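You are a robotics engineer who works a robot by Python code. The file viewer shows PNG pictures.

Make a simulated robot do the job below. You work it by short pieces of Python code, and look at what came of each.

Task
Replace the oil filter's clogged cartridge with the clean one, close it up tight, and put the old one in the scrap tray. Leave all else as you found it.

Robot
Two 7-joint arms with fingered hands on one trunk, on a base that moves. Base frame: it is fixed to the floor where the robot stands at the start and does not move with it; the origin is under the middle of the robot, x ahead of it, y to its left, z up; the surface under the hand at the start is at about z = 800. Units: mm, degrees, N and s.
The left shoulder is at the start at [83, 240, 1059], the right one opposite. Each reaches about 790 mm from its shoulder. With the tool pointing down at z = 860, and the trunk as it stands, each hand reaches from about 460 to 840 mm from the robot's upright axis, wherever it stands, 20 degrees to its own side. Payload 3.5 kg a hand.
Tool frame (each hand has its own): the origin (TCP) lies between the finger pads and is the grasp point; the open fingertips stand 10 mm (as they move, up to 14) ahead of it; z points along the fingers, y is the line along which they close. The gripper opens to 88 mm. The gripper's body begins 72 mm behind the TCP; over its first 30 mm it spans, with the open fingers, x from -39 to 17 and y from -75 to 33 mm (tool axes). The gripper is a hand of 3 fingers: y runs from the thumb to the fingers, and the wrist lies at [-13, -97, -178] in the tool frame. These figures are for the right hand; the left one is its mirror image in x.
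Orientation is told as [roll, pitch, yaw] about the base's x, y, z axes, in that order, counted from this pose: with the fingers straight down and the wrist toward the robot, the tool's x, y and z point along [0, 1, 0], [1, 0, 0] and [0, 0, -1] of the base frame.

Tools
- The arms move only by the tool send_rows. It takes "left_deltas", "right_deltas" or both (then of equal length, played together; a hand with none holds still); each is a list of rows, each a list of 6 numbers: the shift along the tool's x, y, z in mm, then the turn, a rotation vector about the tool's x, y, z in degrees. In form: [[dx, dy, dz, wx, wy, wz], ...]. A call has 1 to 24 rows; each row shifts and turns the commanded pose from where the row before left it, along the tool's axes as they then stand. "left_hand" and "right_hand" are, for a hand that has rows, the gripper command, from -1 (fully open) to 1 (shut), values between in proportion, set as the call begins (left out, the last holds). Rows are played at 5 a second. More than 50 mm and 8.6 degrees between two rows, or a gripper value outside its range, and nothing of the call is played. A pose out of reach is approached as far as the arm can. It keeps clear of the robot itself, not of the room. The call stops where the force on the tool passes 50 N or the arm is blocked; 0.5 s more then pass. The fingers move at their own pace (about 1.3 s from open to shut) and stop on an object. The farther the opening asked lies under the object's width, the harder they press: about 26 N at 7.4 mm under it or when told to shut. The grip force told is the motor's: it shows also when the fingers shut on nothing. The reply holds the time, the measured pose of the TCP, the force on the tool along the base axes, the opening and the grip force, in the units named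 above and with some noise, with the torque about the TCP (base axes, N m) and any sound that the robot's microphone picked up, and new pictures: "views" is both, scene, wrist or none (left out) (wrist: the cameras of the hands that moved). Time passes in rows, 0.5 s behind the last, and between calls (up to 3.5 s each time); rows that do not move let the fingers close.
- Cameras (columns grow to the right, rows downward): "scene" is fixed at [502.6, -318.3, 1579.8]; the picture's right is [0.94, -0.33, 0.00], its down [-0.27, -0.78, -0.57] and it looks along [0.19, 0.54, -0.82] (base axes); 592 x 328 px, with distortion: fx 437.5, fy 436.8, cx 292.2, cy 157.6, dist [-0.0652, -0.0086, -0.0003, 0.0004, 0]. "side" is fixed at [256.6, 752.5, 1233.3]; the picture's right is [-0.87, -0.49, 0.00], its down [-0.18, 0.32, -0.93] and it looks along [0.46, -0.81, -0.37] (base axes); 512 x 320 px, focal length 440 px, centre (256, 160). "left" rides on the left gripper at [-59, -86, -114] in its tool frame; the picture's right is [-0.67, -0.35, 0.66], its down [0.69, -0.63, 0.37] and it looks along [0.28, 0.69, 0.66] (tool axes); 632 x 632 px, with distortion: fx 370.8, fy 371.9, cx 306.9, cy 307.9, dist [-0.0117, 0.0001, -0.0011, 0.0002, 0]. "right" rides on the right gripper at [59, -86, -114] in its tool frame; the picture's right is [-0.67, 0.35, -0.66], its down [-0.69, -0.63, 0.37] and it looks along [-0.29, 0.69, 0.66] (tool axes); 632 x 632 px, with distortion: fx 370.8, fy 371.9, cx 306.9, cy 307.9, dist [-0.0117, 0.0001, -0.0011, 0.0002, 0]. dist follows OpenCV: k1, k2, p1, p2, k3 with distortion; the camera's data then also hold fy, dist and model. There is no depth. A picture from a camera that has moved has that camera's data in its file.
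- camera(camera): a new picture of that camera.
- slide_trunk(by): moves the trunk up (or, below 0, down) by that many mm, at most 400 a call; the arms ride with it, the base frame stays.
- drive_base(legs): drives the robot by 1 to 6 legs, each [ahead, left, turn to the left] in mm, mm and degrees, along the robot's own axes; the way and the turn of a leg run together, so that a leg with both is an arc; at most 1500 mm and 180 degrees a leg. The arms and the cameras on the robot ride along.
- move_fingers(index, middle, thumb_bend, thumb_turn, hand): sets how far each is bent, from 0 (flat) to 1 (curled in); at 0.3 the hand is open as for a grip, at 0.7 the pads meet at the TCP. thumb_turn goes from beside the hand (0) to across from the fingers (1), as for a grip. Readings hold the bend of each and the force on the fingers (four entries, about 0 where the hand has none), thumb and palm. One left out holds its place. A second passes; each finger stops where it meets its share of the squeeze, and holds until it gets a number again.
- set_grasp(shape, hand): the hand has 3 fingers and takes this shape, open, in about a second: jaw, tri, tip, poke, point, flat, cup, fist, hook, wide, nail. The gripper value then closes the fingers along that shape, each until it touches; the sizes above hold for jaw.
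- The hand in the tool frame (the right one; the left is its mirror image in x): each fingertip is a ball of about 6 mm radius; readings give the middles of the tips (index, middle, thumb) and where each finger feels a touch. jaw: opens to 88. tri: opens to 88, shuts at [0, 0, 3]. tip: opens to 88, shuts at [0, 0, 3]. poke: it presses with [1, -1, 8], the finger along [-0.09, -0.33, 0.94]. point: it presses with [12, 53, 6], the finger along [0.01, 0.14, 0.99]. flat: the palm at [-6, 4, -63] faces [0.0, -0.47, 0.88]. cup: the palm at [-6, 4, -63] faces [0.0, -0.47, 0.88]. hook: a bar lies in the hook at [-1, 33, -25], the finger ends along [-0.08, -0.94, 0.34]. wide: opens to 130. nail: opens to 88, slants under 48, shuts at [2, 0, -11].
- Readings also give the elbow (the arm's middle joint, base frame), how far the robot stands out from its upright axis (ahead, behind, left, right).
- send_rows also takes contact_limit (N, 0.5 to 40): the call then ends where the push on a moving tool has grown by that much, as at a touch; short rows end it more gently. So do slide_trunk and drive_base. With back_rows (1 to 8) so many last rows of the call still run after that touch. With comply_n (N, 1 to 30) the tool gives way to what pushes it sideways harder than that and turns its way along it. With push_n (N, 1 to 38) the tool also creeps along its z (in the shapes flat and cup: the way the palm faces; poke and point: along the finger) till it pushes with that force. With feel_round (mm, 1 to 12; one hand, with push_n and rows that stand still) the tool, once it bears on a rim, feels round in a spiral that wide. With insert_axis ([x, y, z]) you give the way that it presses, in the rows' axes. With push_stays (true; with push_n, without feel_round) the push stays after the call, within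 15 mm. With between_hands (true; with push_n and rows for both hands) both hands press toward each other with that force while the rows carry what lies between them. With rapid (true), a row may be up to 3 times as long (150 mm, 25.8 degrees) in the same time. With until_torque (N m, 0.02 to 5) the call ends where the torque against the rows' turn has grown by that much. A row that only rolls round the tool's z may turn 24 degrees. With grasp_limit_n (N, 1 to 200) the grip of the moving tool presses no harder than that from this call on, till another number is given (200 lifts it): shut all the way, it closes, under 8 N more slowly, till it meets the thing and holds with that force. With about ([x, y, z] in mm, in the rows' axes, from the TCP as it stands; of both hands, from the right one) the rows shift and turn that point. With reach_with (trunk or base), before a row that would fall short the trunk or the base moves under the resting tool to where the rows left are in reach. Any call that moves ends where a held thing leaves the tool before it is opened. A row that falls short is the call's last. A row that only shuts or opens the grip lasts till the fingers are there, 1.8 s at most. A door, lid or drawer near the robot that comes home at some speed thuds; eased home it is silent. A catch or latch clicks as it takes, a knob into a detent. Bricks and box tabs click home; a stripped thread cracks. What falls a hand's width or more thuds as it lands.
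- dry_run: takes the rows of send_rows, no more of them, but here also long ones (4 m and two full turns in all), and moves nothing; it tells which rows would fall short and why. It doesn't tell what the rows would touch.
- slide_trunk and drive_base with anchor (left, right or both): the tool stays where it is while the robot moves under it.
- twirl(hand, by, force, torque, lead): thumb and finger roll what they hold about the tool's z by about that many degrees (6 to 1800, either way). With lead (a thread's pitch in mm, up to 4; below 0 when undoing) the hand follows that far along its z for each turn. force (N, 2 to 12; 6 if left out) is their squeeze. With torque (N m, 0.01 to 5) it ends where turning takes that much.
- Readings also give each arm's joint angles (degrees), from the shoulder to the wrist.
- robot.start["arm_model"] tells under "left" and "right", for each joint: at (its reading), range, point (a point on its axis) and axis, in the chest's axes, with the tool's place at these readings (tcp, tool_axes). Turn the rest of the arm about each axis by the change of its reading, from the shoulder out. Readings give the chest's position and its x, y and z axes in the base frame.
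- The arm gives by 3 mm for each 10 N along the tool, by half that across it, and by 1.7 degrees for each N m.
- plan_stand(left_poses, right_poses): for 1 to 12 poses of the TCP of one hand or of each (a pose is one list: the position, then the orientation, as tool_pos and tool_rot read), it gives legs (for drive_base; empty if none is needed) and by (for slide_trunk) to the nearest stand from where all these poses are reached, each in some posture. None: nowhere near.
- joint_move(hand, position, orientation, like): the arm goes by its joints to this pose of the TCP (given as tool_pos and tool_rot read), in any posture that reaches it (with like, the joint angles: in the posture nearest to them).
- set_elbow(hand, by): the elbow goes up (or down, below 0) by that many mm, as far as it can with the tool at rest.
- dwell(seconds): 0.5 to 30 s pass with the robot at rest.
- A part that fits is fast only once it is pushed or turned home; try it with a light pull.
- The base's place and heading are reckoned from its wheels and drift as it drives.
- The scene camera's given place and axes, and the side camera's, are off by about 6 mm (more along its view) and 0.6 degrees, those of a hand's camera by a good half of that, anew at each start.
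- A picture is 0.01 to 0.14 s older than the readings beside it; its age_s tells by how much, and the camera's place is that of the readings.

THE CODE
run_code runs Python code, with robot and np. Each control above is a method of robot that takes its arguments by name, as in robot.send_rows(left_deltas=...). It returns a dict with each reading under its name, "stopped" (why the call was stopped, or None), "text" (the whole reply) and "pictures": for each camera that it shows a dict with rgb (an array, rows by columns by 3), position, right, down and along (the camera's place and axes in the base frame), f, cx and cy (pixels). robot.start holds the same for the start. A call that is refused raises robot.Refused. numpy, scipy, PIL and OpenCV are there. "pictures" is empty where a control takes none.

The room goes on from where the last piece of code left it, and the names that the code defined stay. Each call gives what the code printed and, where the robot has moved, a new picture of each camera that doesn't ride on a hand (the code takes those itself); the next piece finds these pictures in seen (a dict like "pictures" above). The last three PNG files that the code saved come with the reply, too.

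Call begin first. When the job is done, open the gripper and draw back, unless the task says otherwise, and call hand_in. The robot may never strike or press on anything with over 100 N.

Request:
begin()

```text
The code runs in /workdir/runs/start0.
time_s: 0.0
left_tool_pos: [416.3, 376.7, 1018.5]
left_tool_rot: [-0.2, 0.0, 0.3]
left_ft_force: [-0.1, -0.3, -1.3]
left_wrist_torque: [0.0, 0.0, 0.02]
left_finger_gap: 87.9
left_grip_force: 0.0
left_shape: jaw
left_bend: [0.3, 0.3, 0.3, 0.97]
left_finger forces: [0.1, 0.0, 0.0, 0.0, 0.1, 0.0]
left_fingertips: [[-4.5, 48.6, 2.0], [8.8, 50.9, 2.4], [0.0, -49.7, 0.4]]
left_joint angles: [1.8, 89.7, 43.5, 128.1, 118.2, -103.6, 70.9]
left_elbow: [111.5, 542.9, 1070.0]
right_tool_pos: [502.4, -100.5, 1007.7]
right_tool_rot: [0.1, -0.1, -0.1]
right_ft_force: [-0.3, 0.5, 0.1]
right_wrist_torque: [0.03, 0.01, 0.01]
right_finger_gap: 87.0
right_grip_force: 0.0
right_shape: jaw
right_bend: [0.3, 0.3, 0.3, 0.97]
right_finger forces: [0.1, 0.0, 0.0, 0.0, 0.1, 0.0]
right_fingertips: [[4.3, 48.5, 2.3], [-9.2, 49.9, 2.7], [-0.4, -49.8, 1.4]]
right_joint angles: [147.7, 62.0, -115.3, 121.6, -114.9, 69.7, -109.2]
right_elbow: [287.2, -360.3, 1288.1]
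trunk travel left (down, up): [-150.0, 305.0]
robot x, y, heading: [0.7, 2.8, 0.0]
stands out: [566.0, 234.0, 608.0, 430.0]
chest position: [46.7, 2.2, 1066.6]
chest axes: [[0.9696, -0.0003, -0.2448], [0.0, 1.0, -0.001], [0.2448, 0.001, 0.9696]]
at 0 s; pictures: scene, side
```

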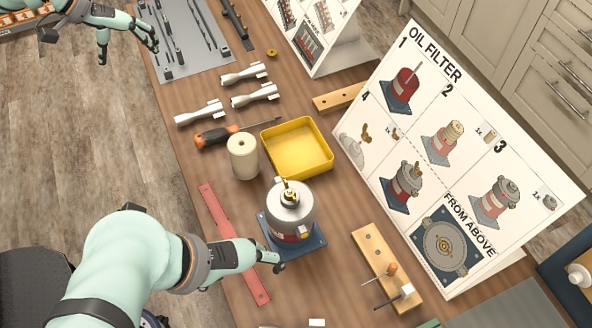

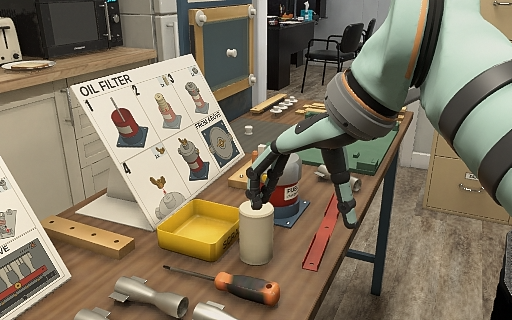

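```python
from PIL import Image
import cv2, json
print(robot.start.keys())
print(robot.start["arm_model"])
def save(p,name,crop=None,s=3):
    im=Image.fromarray(p["rgb"])
    if crop: im=im.crop(crop)
    im=im.resize((int(im.width*s),int(im.height*s)),Image.LANCZOS); im.save(name)
P=robot.start["pictures"]
for k,v in P.items(): print(k,{a:b for a,b in v.items() if a!='rgb'})
save(P["scene"],"a.png",(330,0,592,310),4)
save(P["scene"],"b.png",(170,90,440,328),4)
save(P["side"],"c.png",(50,40,370,320),4)
```

```text
dict_keys(['stopped', 'text', 'time_s', 'left_tool_pos', 'left_tool_rot', 'left_ft_force', 'left_wrist_torque', 'left_finger_gap', 'left_grip_force', 'left_shape', 'left_bend', 'left_finger forces', 'left_fingertips', 'left_joint angles', 'left_elbow', 'right_tool_pos', 'right_tool_rot', 'right_ft_force', 'right_wrist_torque', 'right_finger_gap', 'right_grip_force', 'right_shape', 'right_bend', 'right_finger forces', 'right_fingertips', 'right_joint angles', 'right_elbow', 'trunk travel left (down, up)', 'robot x, y, heading', 'stands out', 'chest position', 'chest axes', 'pictures', 'arm_model'])
{'left': {'at': [1.8, 89.69, 43.5, 128.06, 118.24, -103.61, 70.93], 'range': [[-66.0, 170.0], [-23.0, 147.0], [-147.0, 147.0], [2.0, 144.0], [-164.0, 164.0], [-164.0, 164.0], [-172.0, 172.0]], 'point': [[36.4, 171.9, 0.8], [37.0, 239.3, 0.8], [37.8, 329.6, 0.5], [60.0, 540.3, 20.1], [122.8, 506.3, 84.2], [229.2, 386.0, 193.7], [272.1, 386.1, 159.3]], 'axis': [[0.0012, -0.955, -0.2965], [0.9994, -0.009, 0.0331], [-0.0092, -0.9999, 0.0043], [0.7119, -0.0096, -0.7022], [-0.5472, 0.6192, -0.5632], [-0.9012, -0.2854, -0.3263], [-0.7806, -0.0022, 0.625]], 'slides': [False, False, False, False, False, False, False], 'tcp': [367.0, 373.7, 45.3], 'tool_axes': [[-0.0028, 1.0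, 0.0002], [0.9689, 0.0026, 0.2473], [0.2473, 0.0008, -0.9689]]}, 'right': {'at': [147.71, 62.0, -115.26, 121.61, -114.88, 69.7, -109.16], 'range': [[-66.0, 170.0], [-23.0, 147.0], [-147.0, 147.0], [2.0, 144.0], [-164.0, 164.0], [-164.0, 164.0], [-172.0, 172.0]], 'point': [[36.5, -174.1, 0.4], [47.0, -230.7, 35.5], [81.0, -275.6, 106.1], [180.7, -359.9, 274.1], [237.0, -282.7, 266.1], [314.7, -115.4, 204.7], [357.6, -115.3, 170.4]], 'axis': [[-0.0007, -0.9556, 0.2946], [0.847, -0.1571, -0.5078], [0.3766, -0.4968, 0.7819], [-0.606, 0.5063, 0.6135], [0.3993, 0.8607, -0.3159], [-0.1201, 0.2881, -0.95], [0.7808, 0.0013, -0.6247]], 'slides': [False, False, False, False, False, False, False], 'tcp': [452.6, -102.3, 56.5], 'tool_axes': [[0.0015, 1.0, 0.004], [0.9689, -0.0024, 0.2476], [0.2476, 0.0035, -0.9689]]}}
scene {'position': array([ 502.6, -318.3, 1579.8]), 'right': array([ 0.9433, -0.3319,  0.    ]), 'down': array([-0.2729, -0.7755, -0.5693]), 'along': array([ 0.189 ,  0.5371, -0.8221]), 'f': 437.5, 'cx': 292.2, 'cy': 157.6, 'fy': 436.8, 'dist': array([-0.0652, -0.0086, -0.0003,  0.0004,  0.    ]), 'model': 'radial', 'age_s': 0.05}
right {'position': array([ 415.8,  -42.1, 1122.1]), 'right': array([ 0.3467, -0.6713,  0.6551]), 'down': array([-0.6314, -0.6836, -0.3662]), 'along': array([ 0.6936, -0.2867, -0.6608]), 'f': 370.8, 'cx': 306.9, 'cy': 307.9, 'fy': 371.9, 'dist': array([-0.0117,  0.0001, -0.0011,  0.0002,  0.    ]), 'model': 'radial', 'age_s': 0.053}
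left {'position': array([ 332. ,  315.9, 1130.8]), 'right': array([-0.348 , -0.6711, -0.6546]), 'down': array([-0.6312,  0.684 , -0.3657]), 'along': array([ 0.6932,  0.286 , -0.6617]), 'f': 370.8, 'cx': 306.9, 'cy': 307.9, 'fy': 371.9, 'dist': array([-0.0117,  0.0001, -0.0011,  0.0002,  0.    ]), 'model': 'radial', 'age_s': 0.025}
side {'position': array([ 256.6,  752.5, 1233.3]), 'right': array([-0.8693, -0.4942,  0.    ]), 'down': array([-0.1842,  0.324 , -0.928 ]), 'along': array([ 0.4586, -0.8067, -0.3726]), 'f': 439.6, 'cx': 256.0, 'cy': 160.0, 'age_s': 0.052}
at 0 s; pictures: a.png, b.png, c.png
```

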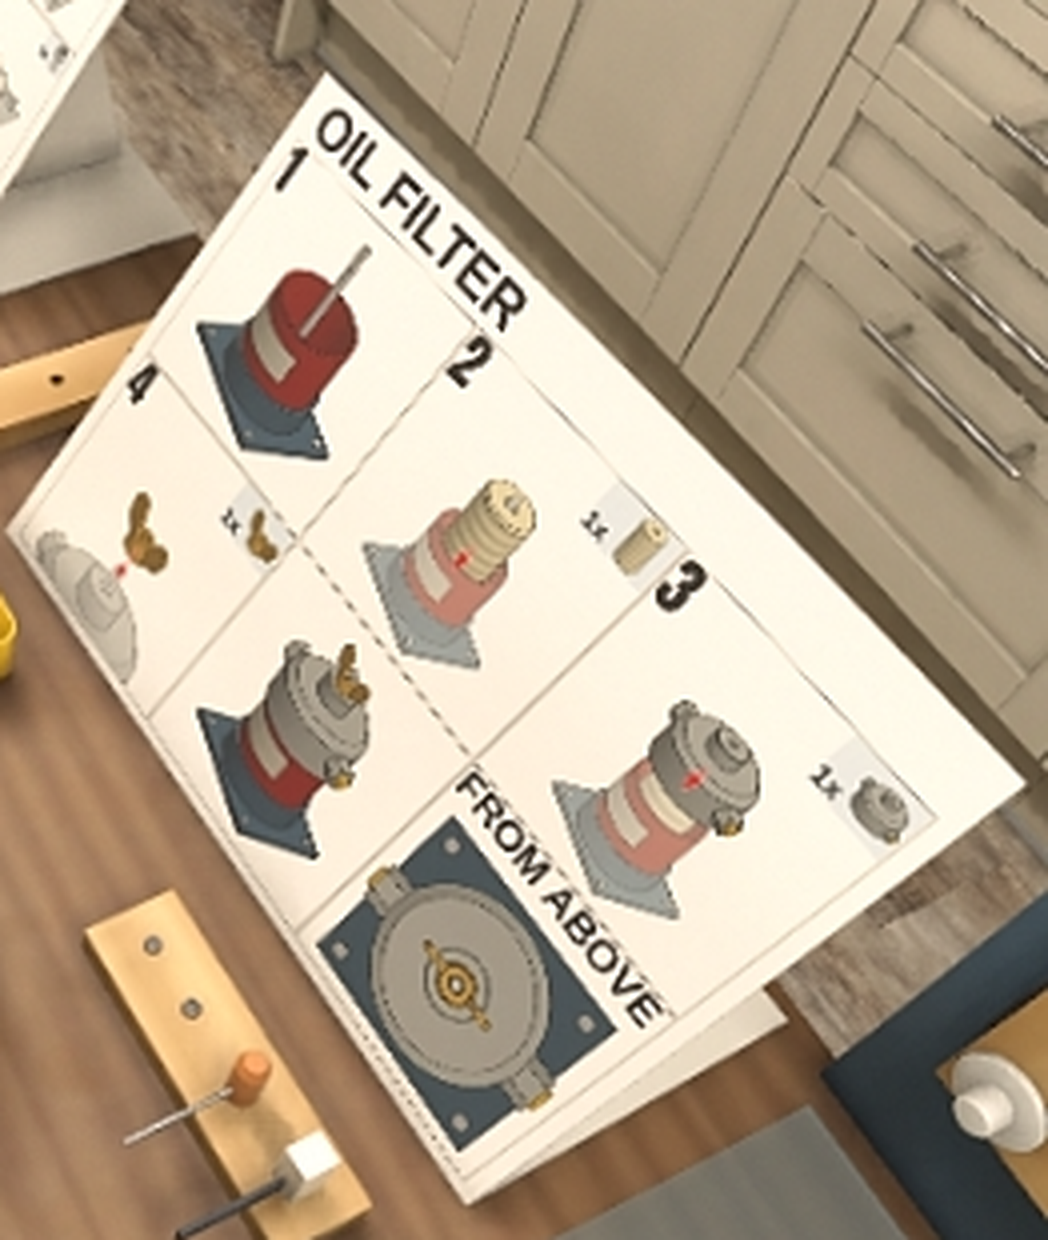

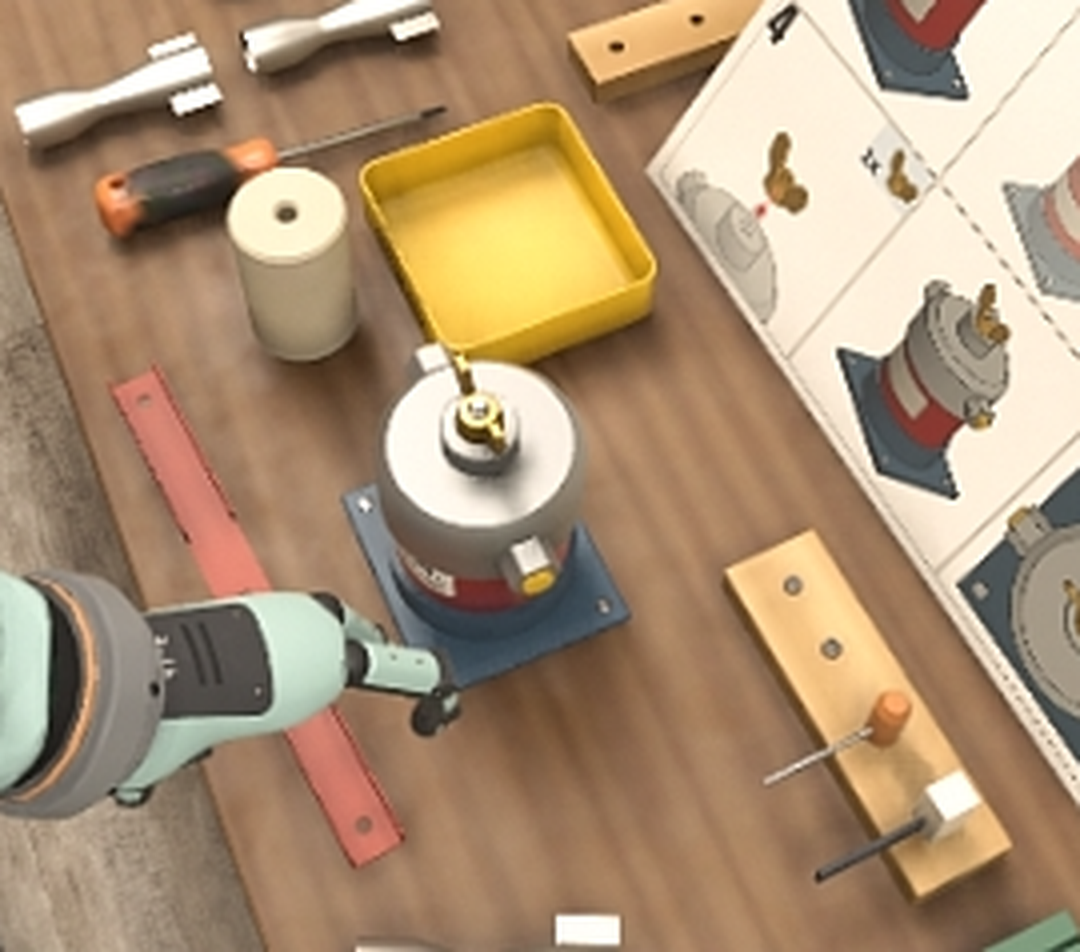

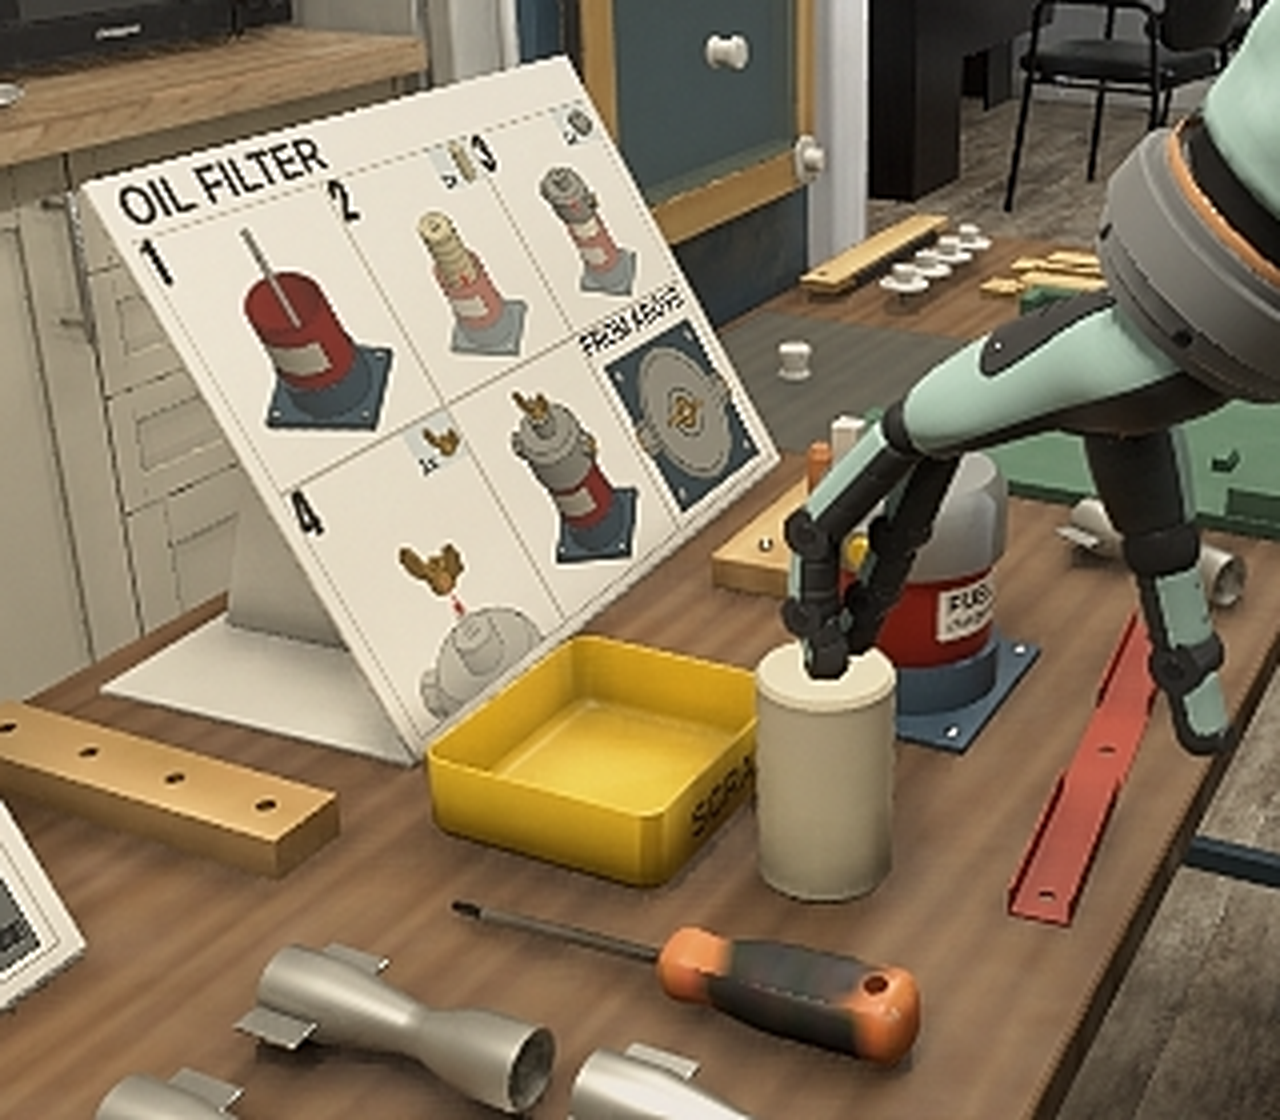

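```python
from scipy.spatial.transform import Rotation as Rot
def Kd(p):
    K=np.array([[p['f'],0,p['cx']],[0,p.get('fy',p['f']),p['cy']],[0,0,1.]])
    return K,np.array(p.get('dist',np.zeros(5)),float)
def Rc(p): return np.array([p['right'],p['down'],p['along']],float)
def ray(p,u,v):
    K,d=Kd(p); x=cv2.undistortPoints(np.array([[[u,v]]],float),K,d)[0,0]
    r=Rc(p).T@np.array([x[0],x[1],1]); return np.array(p['position'],float),r/np.linalg.norm(r)
def onz(p,u,v,z):
    o,r=ray(p,u,v); return o+r*(z-o[2])/r[2]
def proj(p,X):
    K,d=Kd(p); X=np.atleast_2d(np.array(X,float)); c=(X-p['position'])@Rc(p).T
    return cv2.projectPoints(c,np.zeros(3),np.zeros(3),K,d)[0][:,0]
def tri(*obs):
    A=np.zeros((3,3));b=np.zeros(3);rs=[]
    for p,u,v in obs:
        o,r=ray(p,u,v);M=np.eye(3)-np.outer(r,r);A+=M;b+=M@o;rs.append((o,M))
    X=np.linalg.solve(A,b);return X,[round(float(np.linalg.norm(M@(X-o))),1) for o,M in rs]
np.set_printoptions(precision=1,suppress=True)
save(P['right'],'a.png',None,1.6); save(P['left'],'b.png',None,1.6)
S=P['scene']
for n,(u,v) in dict(pl1=(342,497),pl2=(628,613),cartb=(304,320),trayc=(510,260)).items(): print(n,onz(S,170+u/4,90+v/4,800))
print('cart top',tri((S,170+287/4,90+213/4),(P['side'],50+826/4,40+672/4)))
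```

```text
pl1 [567.2  85.7 800. ]
pl2 [678.4 -19.4 800. ]
cartb [578.5 193.5 800. ]
trayc [695.  193.8 800. ]
cart top (array([576. , 194.9, 891.4]), [3.1, 3.1])
at 0 s; pictures: a.png, b.png
```

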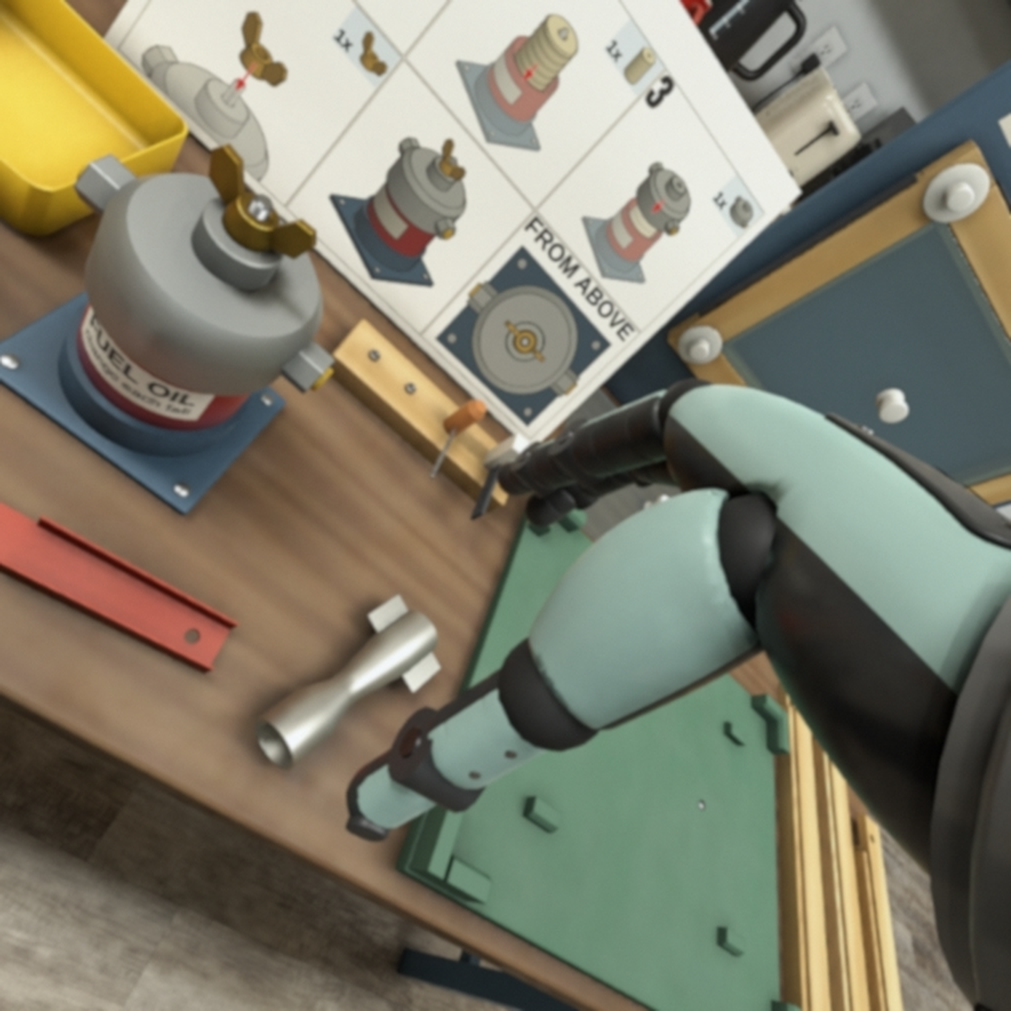

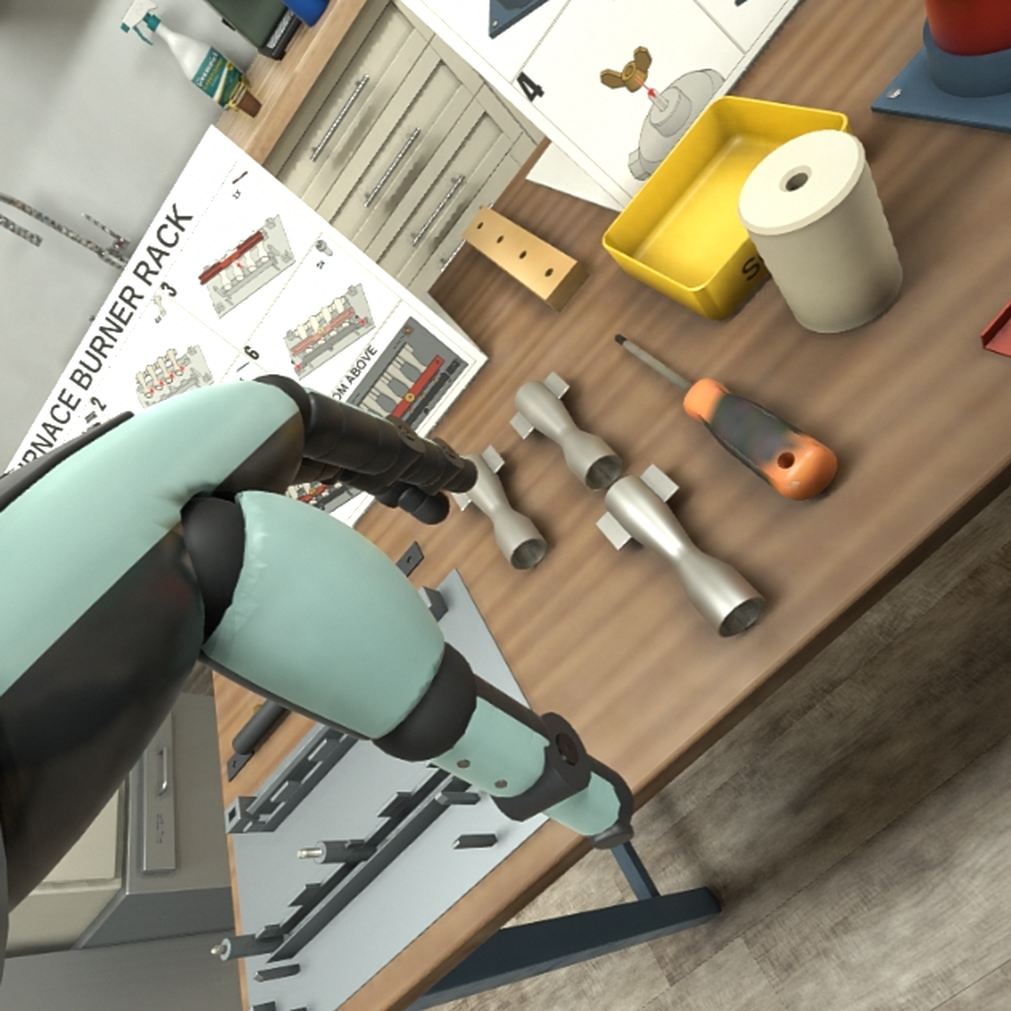

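```python
Rr=P['right'];L=P['left'];D=P['side']
def sc(u,v): return (S,170+u/4-.375,90+v/4-.375)
def rr(u,v): return (Rr,u/1.6-.2,v/1.6-.2)
def ll(u,v): return (L,u/1.6-.2,v/1.6-.2)
def sd(u,v): return (D,50+u/4-.375,40+v/4-.375)
print('stud',tri(sc(479,409),rr(259,208)))
print('wing a',tri(sc(460,357),rr(222,149)))
print('wing b',tri(sc(499,436),rr(312,232)))
print('bolt fl',tri(sc(364,503),rr(9,361),sd(951,732)))
print('bolt br',tri(sc(603,606),rr(267,400)))
print('bolt fr',tri(rr(181,490),sd(1020,650)))
print('plug r',tri(sc(538,581),rr(323,378)))
print('cart',tri(sc(287,213),ll(797,179)))
print('bolt bl',onz(*ll(894,94),805))
print('ruler hole',tri(sc(363,825),rr(193,636)))
print('ruler hole2',tri(sc(144,401),sd(1047,895)))
for u,v in [(365,170),(552,103),(657,268)]: print(onz(*sc(u,v),835))
print('tray',tri(sc(552,105),ll(606,243),sd(432,755)), tri(sc(654,268),ll(722,99),sd(585,637),rr(186,132)), tri(sc(364,175),ll(700,291),sd(650,817)))
save(Rr,'a.png',(0,60,240,330),4)
save(S,'b.png',(255,160,335,265),10)
```

```text
stud (array([620.6,  31. , 945.7]), [0.5, 0.5])
wing a (array([620. ,  52.9, 953.4]), [0.9, 0.9])
wing b (array([622.1,  10.3, 956.2]), [0.8, 0.8])
bolt fl (array([573.2,  76.6, 804.4]), [2.7, 0.8, 1.9])
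bolt br (array([667.2, -12.5, 799.7]), [1.7, 1.7])
bolt fr (array([578.2, -20.3, 804. ]), [0.7, 0.7])
plug r (array([625.1, -30.5, 896.7]), [1.3, 1.3])
cart (array([577.7, 193.3, 897.1]), [0.2, 0.2])
bolt bl [664.8  75.9 805. ]
ruler hole (array([526.8, -74.9, 798.7]), [1.7, 1.7])
ruler hole2 (array([483.3, 172.4, 800.8]), [2.8, 2.8])
[632.3 254.  835. ]
[744.1 264.7 835. ]
[756.2 141.9 835. ]
tray (array([739.2, 256.9, 839.3]), [3.4, 1.7, 4.3]) (array([747.9, 134. , 840.2]), [6.0, 3.6, 3.9, 4.0]) (array([629.2, 247.6, 837.1]), [1.7, 2.5, 3.5])
at 0 s; pictures: a.png, b.png
```

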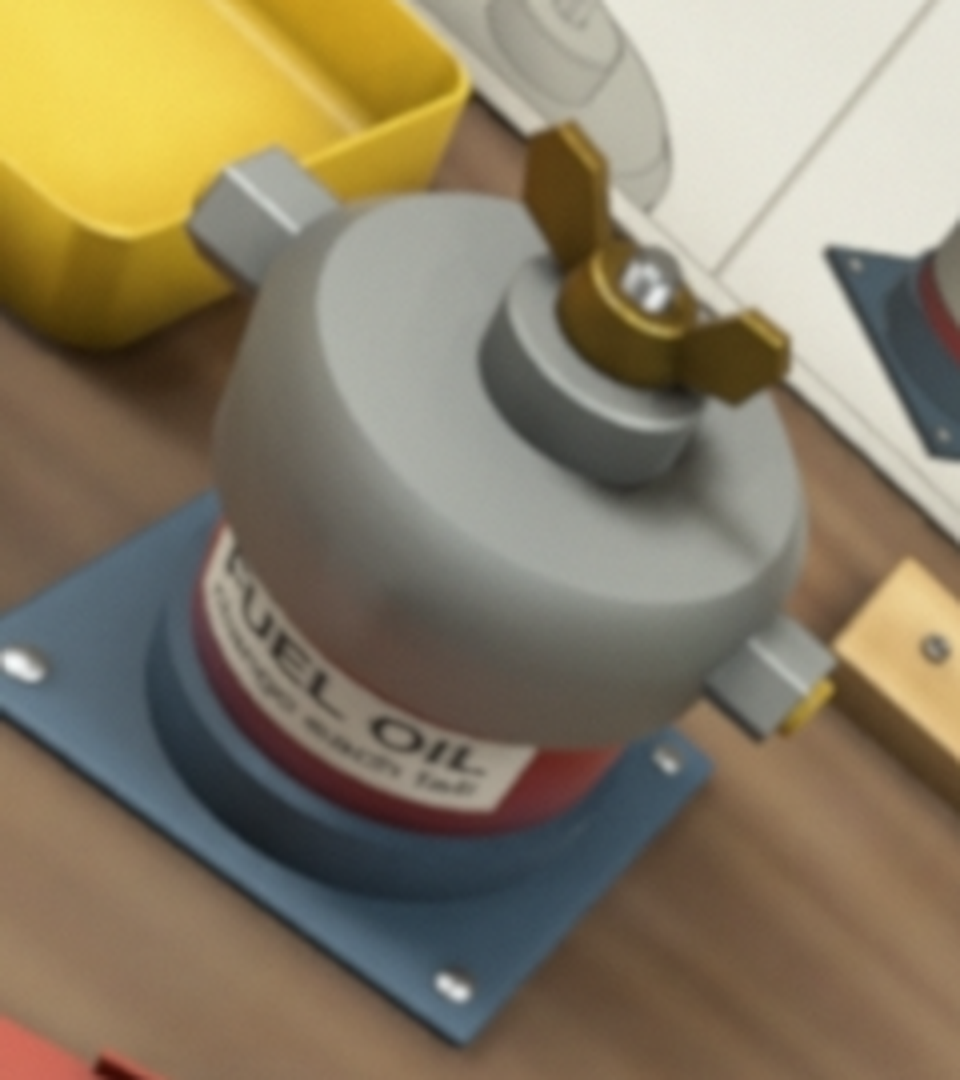

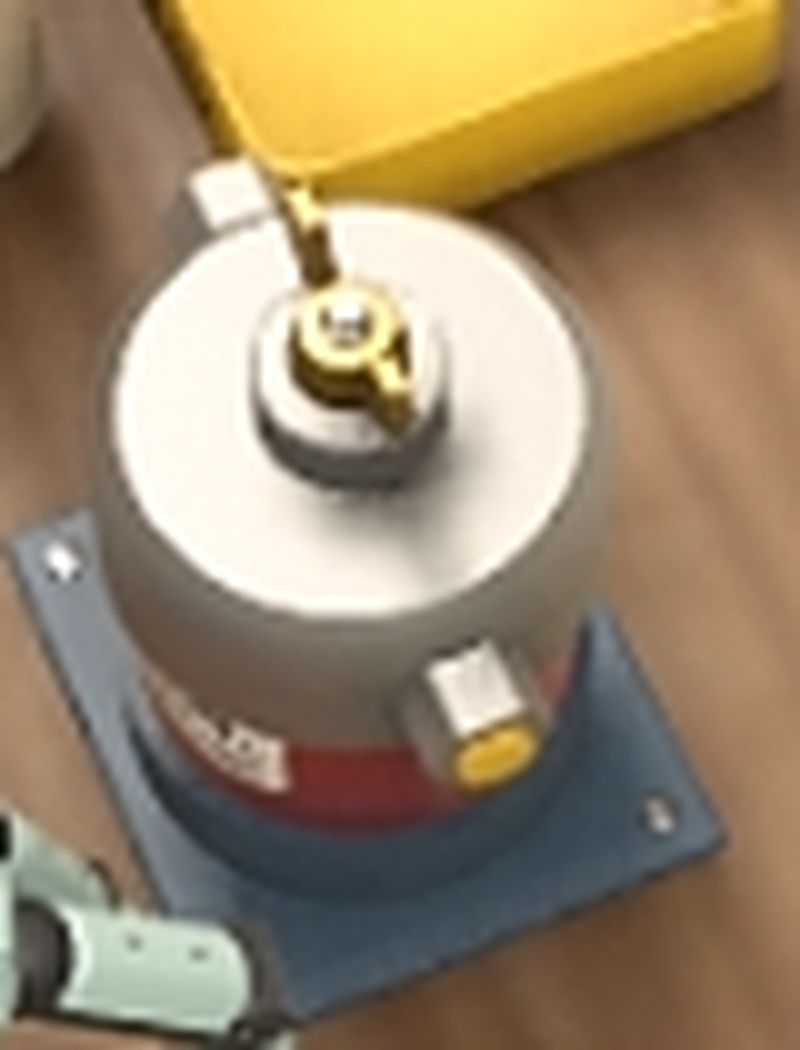

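```python
R0=np.array([[0,1,0],[1,0,0],[0,0,-1.]]).T
def Rm(rpy): return Rot.from_euler('xyz',rpy,degrees=True).as_matrix()@R0
st={'r':robot.start}
def upd(r):
    st['r']=r; return r
def pose(h):
    r=st['r']; return np.array(r[h+'_tool_pos'],float),Rm(r[h+'_tool_rot'])
cmd={h:pose(h) for h in('left','right')}
def show(h,r=None):
    r=r or st['r']
    print(h,'t',r['time_s'],'pos',r[h+'_tool_pos'],'rot',r[h+'_tool_rot'],'F',r[h+'_ft_force'],'T',r[h+'_wrist_torque'],'gap',r[h+'_finger_gap'],'grip',r[h+'_grip_force'],'stop',r['stopped'])
def mkrows(p0,Ra,p1,Rb,step=30,ang=7,n=None):
    rv=Rot.from_matrix(Ra.T@Rb).as_rotvec(degrees=True); d=np.array(p1,float)-p0
    if n is None: n=max(1,int(np.ceil(max(np.linalg.norm(d)/step,np.linalg.norm(rv)/ang))))
    rows=[];R=Ra.copy();dR=Rot.from_rotvec(rv/n,degrees=True).as_matrix()
    for i in range(n):
        rows.append([float(x) for x in list(R.T@d/n)+list(rv/n)]);R=R@dR
    return rows
def goto(h,p,rpy=None,step=30,ang=7,tail=1,quiet=False,**kw):
    p0,Ra=pose(h); Rb=Ra if rpy is None else Rm(rpy)
    rows=mkrows(p0,Ra,p,Rb,step,ang)+[[0]*6]*tail
    while rows:
        r=upd(robot.send_rows(**{h+'_deltas':rows[:24]},**kw)); rows=rows[24:]
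        if r['stopped']: break
    if not quiet: show(h)
    return r
def cam(c):
    r=robot.camera(camera=c); return r['pictures'][c]
def dry(h,p,rpy):
    p0,Ra=pose(h); r=robot.dry_run(**{h+'_deltas':mkrows(p0,Ra,p,Rm(rpy),50,15)}); print(r['text'])
dry('right',[620,31,1010],[0,0,0])
dry('right',[620,31,950],[0,0,0])
dry('left',[620,31,920],[0,0,0])
dry('left',[620,31,1080],[0,0,0])
r=goto('right',[560,-50,1030],[0,0,0])
r=goto('right',[600,-10,1020],[0,0,0])
print(r['text'])
A1=cam('right'); save(A1,'a.png',None,1.6)
```

```text
every row is in reach
right fingertips at the last pose, as now bent (base frame): [[668.0, 35.0, 1010.0], [669.0, 21.0, 1009.0], [569.0, 30.0, 1011.0]]
every row is in reach
right fingertips at the last pose, as now bent (base frame): [[668.0, 35.0, 950.0], [669.0, 21.0, 949.0], [569.0, 30.0, 951.0]]
every row is in reach
left fingertips at the last pose, as now bent (base frame): [[667.0, 24.0, 918.0], [668.0, 38.0, 917.0], [568.0, 29.0, 919.0]]
every row is in reach
left fingertips at the last pose, as now bent (base frame): [[667.0, 23.0, 1078.0], [668.0, 37.0, 1077.0], [568.0, 29.0, 1079.0]]
right t 1.8 pos [558.4, -50.7, 1034.1] rot [0.0, 0.0, -0.1] F [0.7, -1.2, -0.1] T [0.01, -0.02, 0.0] gap 87.1 grip 0.0 stop None
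right t 2.8 pos [599.1, -10.5, 1017.7] rot [0.0, 0.0, -0.2] F [0.0, -0.6, 0.3] T [0.0, 0.01, 0.01] gap 87.1 grip 0.1 stop None
time_s: 2.8
left_tool_pos: [415.8, 376.2, 1019.0]
left_tool_rot: [-0.2, 0.1, 0.2]
left_ft_force: [-0.3, 0.2, -0.5]
left_wrist_torque: [-0.02, -0.01, 0.04]
left_finger_gap: 87.9
left_grip_force: 0.1
left_shape: jaw
left_bend: [0.3, 0.3, 0.3, 0.97]
left_finger forces: [0.0, 0.0, 0.0, 0.0, 0.1, 0.0]
left_fingertips: [[-4.5, 48.6, 2.0], [8.8, 50.9, 2.4], [0.0, -49.7, 0.4]]
left_joint angles: [1.8, 89.8, 43.6, 128.1, 118.4, -103.7, 71.1]
left_elbow: [110.6, 543.6, 1074.6]
right_tool_pos: [599.1, -10.5, 1017.7]
right_tool_rot: [0.0, 0.0, -0.2]
right_ft_force: [0.0, -0.6, 0.3]
right_wrist_torque: [0.0, 0.01, 0.01]
right_finger_gap: 87.1
right_grip_force: 0.1
right_shape: jaw
right_bend: [0.3, 0.3, 0.3, 0.97]
right_finger forces: [0.0, 0.0, 0.0, 0.1, 0.1, 0.0]
right_fingertips: [[4.3, 48.5, 2.3], [-9.2, 49.9, 2.7], [-0.4, -49.8, 1.4]]
right_joint angles: [139.7, 40.5, -110.3, 88.4, -105.9, 69.3, -121.8]
right_elbow: [346.1, -258.7, 1266.5]
right joints allow a turn about the tool's z of: [70.0, -40.0]
trunk travel left (down, up): [-150.0, 305.0]
robot x, y, heading: [0.7, 2.8, 0.0]
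stands out: [664.0, 234.0, 608.0, 326.0]
chest position: [46.6, 2.2, 1066.7]
chest axes: [[0.9696, -0.0003, -0.2447], [0.0, 1.0, -0.001], [0.2447, 0.001, 0.9696]]
at 3 s; pictures: scene, side, a.png
```

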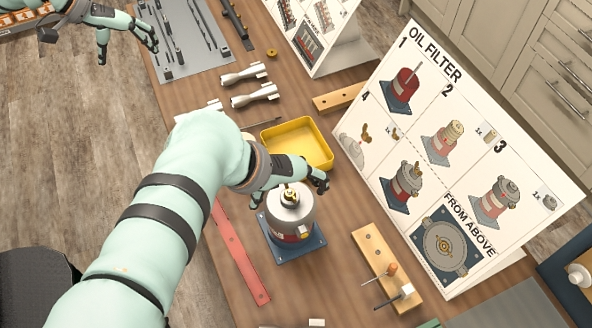

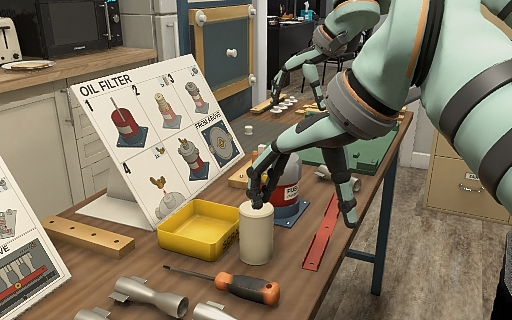

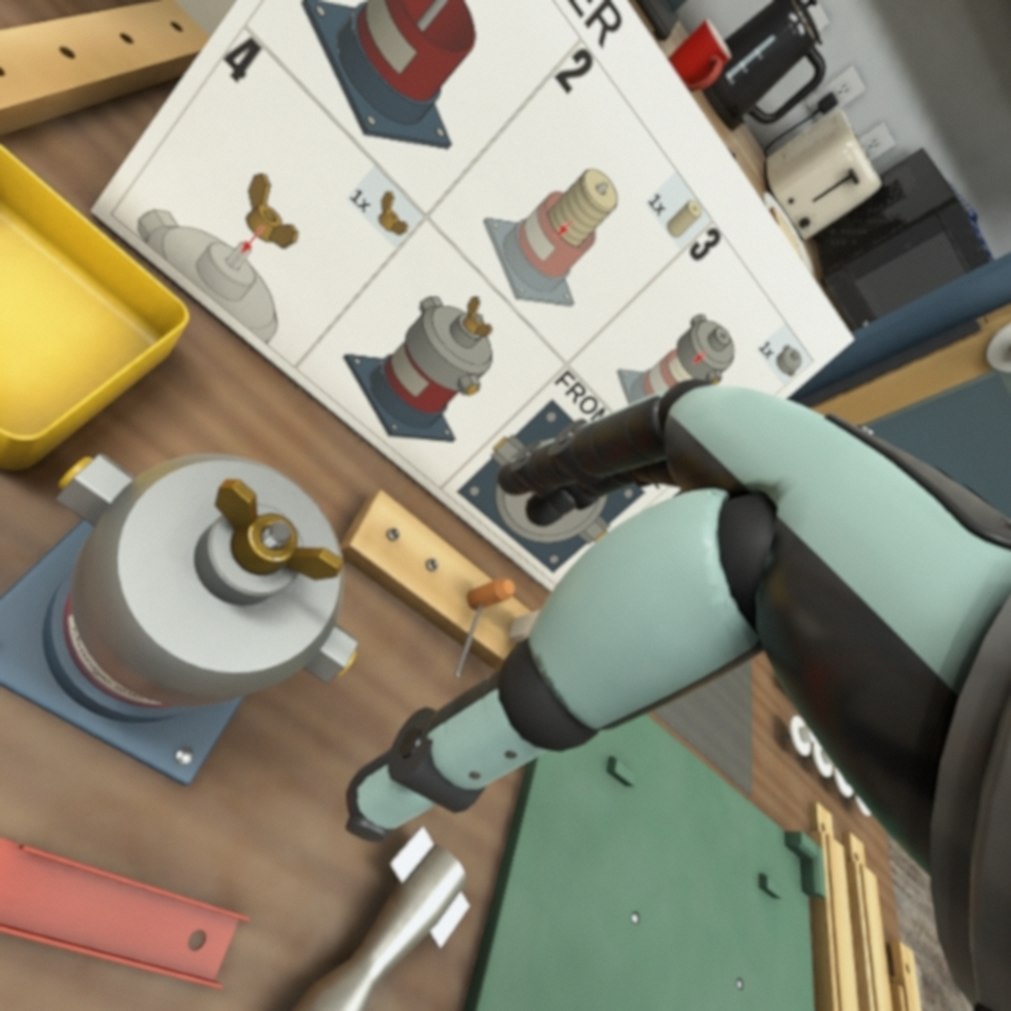

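```python
def sync(h):
    cmd[h]=pose(h)
def goto(h,p,rpy=None,step=30,ang=7,tail=1,quiet=False,**kw):
    p0,Ra=cmd[h]; Rb=Ra if rpy is None else Rm(rpy)
    rows=mkrows(p0,Ra,p,Rb,step,ang)+[[0]*6]*tail
    while rows:
        r=upd(robot.send_rows(**{h+'_deltas':rows[:24]},**kw)); rows=rows[24:]
        if r['stopped']: break
    if r['stopped']: sync(h)
    else: cmd[h]=(np.array(p,float),Rb)
    if not quiet: show(h)
    return r
def dwell(t=0.5): return upd(robot.dwell(seconds=t))
dwell(); show('right'); sync('right')
views=[]
def snap(h):
    r=dwell(0.5); p=cam(h); p['tp']=pose(h); views.append(p); return p
snap('right')
for p,o in [([620,31,1000],[0,0,0]),([620,20,1000],[0,0,35]),([600,10,1000],[0,0,-45]),([560,-30,990],[0,-20,0])]:
    dry('right',p,o)
    goto('right',p,o); snap('right'); show('right')
W=np.vstack([np.hstack([views[1]['rgb'],views[2]['rgb']]),np.hstack([views[3]['rgb'],views[4]['rgb']])])
Image.fromarray(W).save('a.png')
```

```text
right t 3.3 pos [601.4, -10.1, 1017.7] rot [0.0, 0.0, -0.1] F [-0.3, 0.5, 0.1] T [0.0, 0.02, 0.0] gap 87.1 grip 0.3 stop None
every row is in reach
right fingertips at the last pose, as now bent (base frame): [[668.0, 36.0, 998.0], [669.0, 22.0, 997.0], [569.0, 31.0, 1000.0]]
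right t 4.8 pos [619.8, 31.1, 999.9] rot [0.0, 0.0, -0.2] F [-0.2, 0.2, -0.3] T [-0.01, 0.0, 0.0] gap 87.1 grip 0.0 stop None
right t 5.3 pos [618.3, 31.0, 999.1] rot [0.0, 0.0, -0.1] F [-0.7, -1.0, -1.0] T [-0.04, 0.0, -0.01] gap 87.1 grip 0.0 stop None
every row is in reach
right fingertips at the last pose, as now bent (base frame): [[658.0, 53.0, 999.0], [667.0, 42.0, 998.0], [580.0, -9.0, 1000.0]]
right t 7.0 pos [618.3, 20.5, 1000.3] rot [0.1, -0.1, 35.2] F [-0.8, 0.5, 0.4] T [0.01, 0.01, 0.01] gap 87.1 grip 0.0 stop None
right t 7.5 pos [618.5, 20.1, 1000.2] rot [0.1, 0.0, 35.1] F [0.6, -0.6, 0.2] T [0.01, -0.01, 0.0] gap 87.1 grip 0.0 stop None
every row is in reach
right fingertips at the last pose, as now bent (base frame): [[639.0, -21.0, 998.0], [629.0, -32.0, 997.0], [565.0, 45.0, 999.0]]
right t 10.2 pos [599.0, 11.1, 1001.1] rot [0.2, 0.4, -44.9] F [-0.1, 0.4, 0.1] T [0.01, 0.0, 0.0] gap 87.1 grip 0.1 stop None
right t 10.7 pos [599.1, 11.0, 1001.1] rot [0.0, 0.3, -44.7] F [0.3, 0.6, -0.3] T [-0.01, 0.03, 0.01] gap 87.1 grip 0.1 stop None
every row is in reach
right fingertips at the last pose, as now bent (base frame): [[606.0, -26.0, 1004.0], [607.0, -40.0, 1004.0], [513.0, -31.0, 971.0]]
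right t 12.7 pos [558.0, -30.0, 991.2] rot [-0.1, -20.0, 0.2] F [-0.4, -0.1, 0.5] T [0.01, 0.01, 0.04] gap 87.1 grip 0.0 stop None
right t 13.2 pos [558.1, -29.6, 991.1] rot [-0.2, -19.9, 0.1] F [-0.8, 0.3, 0.3] T [-0.03, -0.01, -0.01] gap 87.1 grip 0.1 stop None
at 13 s; pictures: scene, side, a.png
```

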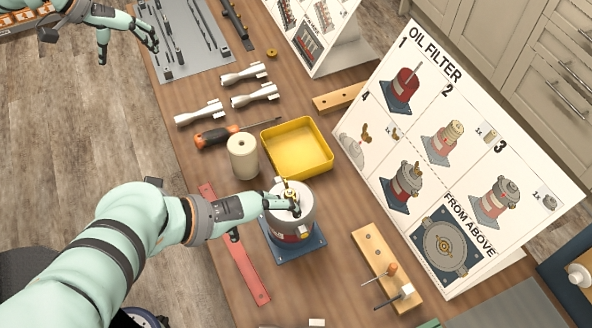

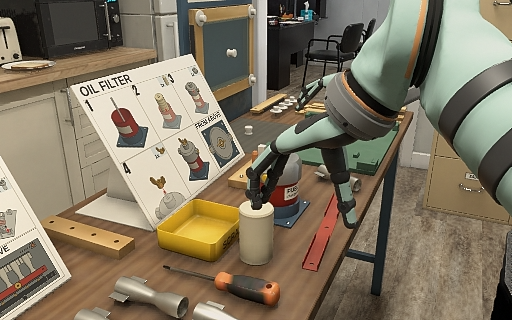

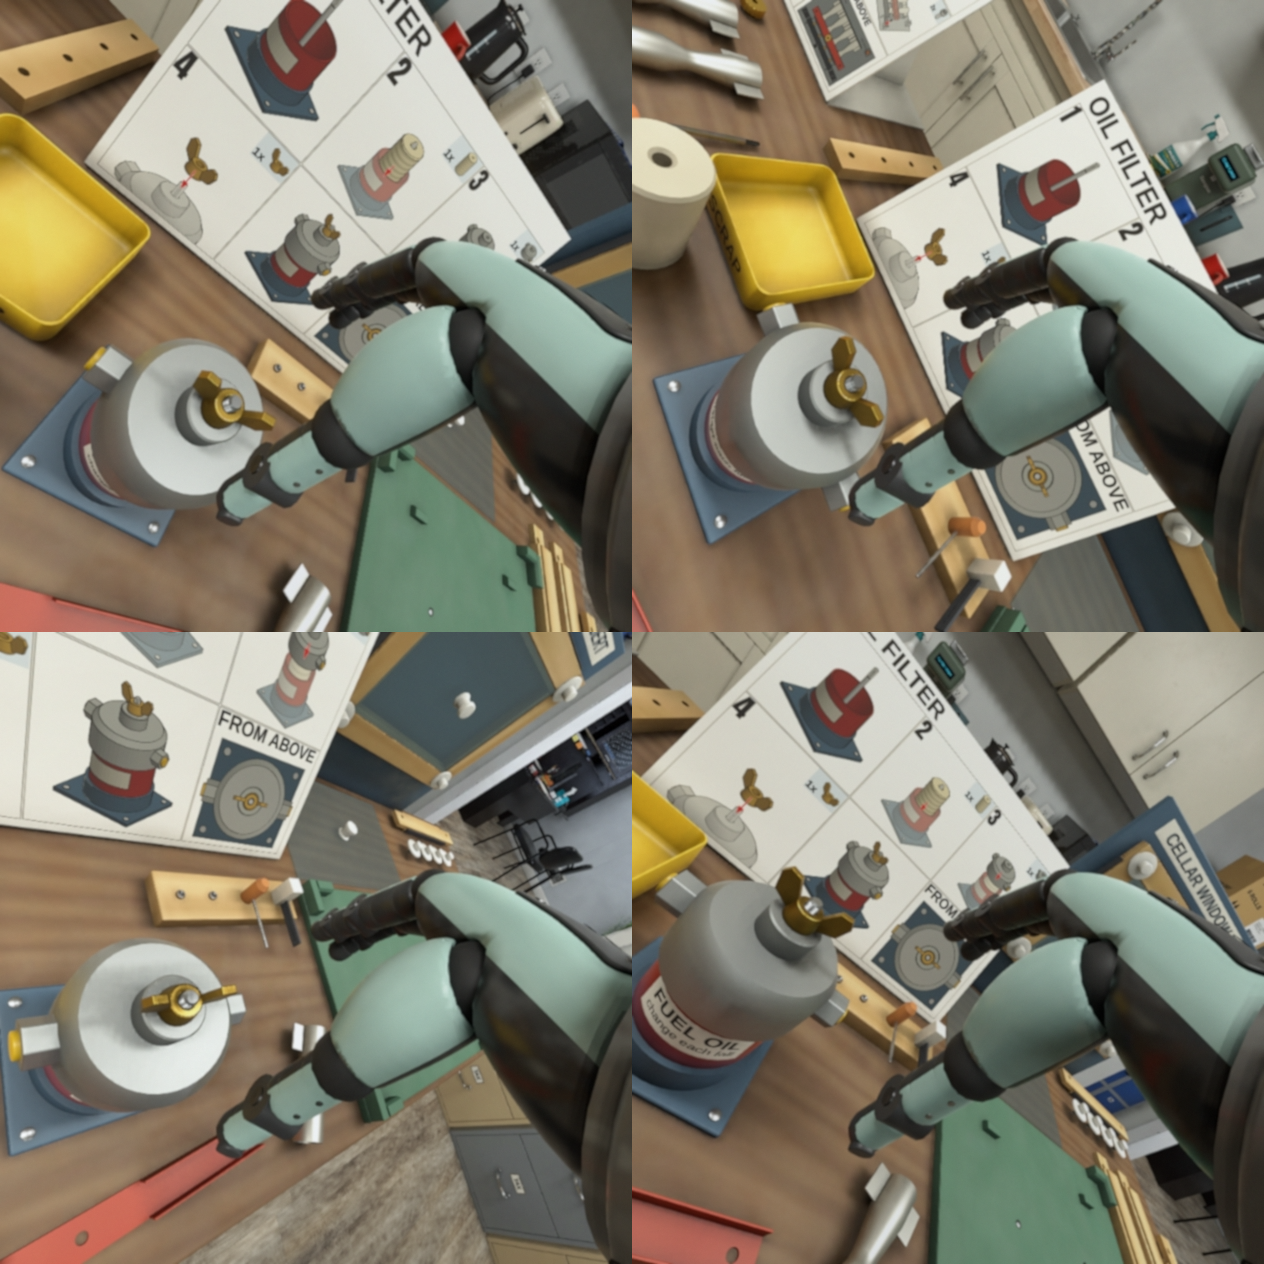

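```python
from scipy.optimize import least_squares
Rr['tp']=(np.array(robot.start['right_tool_pos']),Rm(robot.start['right_tool_rot']))
def corr(p,x):
    tp,R=p['tp']; q=dict(p)
    dR=R@Rot.from_rotvec(x[3:6],degrees=True).as_matrix()@R.T
    q['position']=np.array(p['position'])+R@x[:3]
    for k in('right','down','along'): q[k]=dR@np.array(p[k])
    return q
def calib(V):
    sift=cv2.SIFT_create(contrastThreshold=0.02)
    F=[sift.detectAndCompute(cv2.resize(cv2.cvtColor(p['rgb'],cv2.COLOR_RGB2GRAY),None,fx=1,fy=1),None) for p in V]
    M=[]
    for i in range(len(V)):
        for j in range(i+1,len(V)):
            ms=cv2.BFMatcher().knnMatch(F[i][1],F[j][1],k=2)
            a=[];b=[]
            for m,n in ms:
                if m.distance<0.7*n.distance:
                    pa=np.array(F[i][0][m.queryIdx].pt);pb=np.array(F[j][0][m.trainIdx].pt)
                    if np.linalg.norm(pa-pb)>4: a.append(pa-.25);b.append(pb-.25)
            if len(a)>3:
                K,d=Kd(V[i])
                a=cv2.undistortPoints(np.array(a)[:,None],K,d)[:,0];b=cv2.undistortPoints(np.array(b)[:,None],K,d)[:,0]
                M.append((i,j,np.c_[a,np.ones(len(a))],np.c_[b,np.ones(len(b))]))
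    def res(x):
        Q=[corr(p,x[:6]+x[6+6*k:12+6*k]) for k,p in enumerate(V)];out=[]
        for i,j,a,b in M:
            ra=a@Rc(Q[i]);rb=b@Rc(Q[j]);ra/=np.linalg.norm(ra,axis=1)[:,None];rb/=np.linalg.norm(rb,axis=1)[:,None]
            t=Q[j]['position']-Q[i]['position'];t/=np.linalg.norm(t)
            na=np.cross(t,ra);nb=np.cross(t,rb)
            out.append(370*np.sum(na*rb,1)/np.sqrt(np.sum(na**2,1)+np.sum(nb**2,1))/0.5)
        pr=np.r_[x[:3]/2.5,x[3:6]/.3,(x[6:].reshape(-1,6)/np.array([.25,.25,.25,.07,.07,.07])).ravel()]
        return np.concatenate(out),pr
    def f(x):
        e,pr=res(x); return np.r_[np.sign(e)*np.sqrt(4*np.log1p(e**2/4)),pr]
    s=least_squares(f,np.zeros(6+6*len(V)))
    e,_=res(s.x); C=np.linalg.inv(s.jac.T@s.jac)
    print(len(e),np.median(abs(res(s.x*0)[0])),np.median(abs(e)),np.round(s.x[:6],2).tolist(),np.round(np.sqrt(np.diag(C))[:6],2).tolist())
    return s.x
VR=[Rr]+views
xr=calib(VR)
Q=[corr(p,xr[:6]+xr[6+6*k:12+6*k]) for k,p in enumerate(VR)]
def circ(c,r,z,n=48):
    t=np.linspace(0,2*np.pi,n);return np.c_[c[0]+r*np.cos(t),c[1]+r*np.sin(t),np.full(n,z)]
def ov(p,center,half,curves=(),out=600):
    u,v=proj(p,center)[0]; s=out/(2*half); u0,v0=u-half,v-half
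    im=cv2.warpAffine(p['rgb'],np.array([[s,0,-s*u0],[0,s,-s*v0]]),(out,out),flags=cv2.INTER_CUBIC)
    for i,c in enumerate(curves):
        q=(proj(p,c)-[u0,v0])*s
        col=[(255,0,0),(0,200,0),(0,80,255),(255,0,255),(0,220,220)][i%5]
        for a in q: cv2.circle(im,(int(round(a[0])),int(round(a[1]))),1,col,-1)
    return im
def grid(ims,name,nc=3):
    ims=list(ims)
    while len(ims)%nc: ims.append(np.zeros_like(ims[0]))
    Image.fromarray(np.vstack([np.hstack(ims[i:i+nc]) for i in range(0,len(ims),nc)])).save(name)
for nm,V in(('raw',VR),('cor',Q)):
  print(nm,tri((V[0],259/1.6,208/1.6),(V[2],232,403),(V[3],855-632,383),(V[4],187,997-632),(V[5],812-632,907-632)))
c=(620.6,31)
grid([ov(p,[*c,940],55,[circ(c,4,944),circ(c,9,942),circ(c,16.5,931)],500) for p in Q],'a.png')
```

```text
2714 1.9285689655541935 0.35430145628650045 [2.4, -1.83, 0.51, -0.66, -0.6, 0.06] [0.43, 0.48, 0.95, 0.07, 0.08, 0.1]
raw (array([619.9,  29.7, 946.8]), [0.7, 1.0, 0.9, 0.8, 0.8])
cor (array([619.9,  30.4, 947.9]), [0.4, 0.1, 0.5, 0.2, 0.3])
at 13 s; pictures: a.png
```

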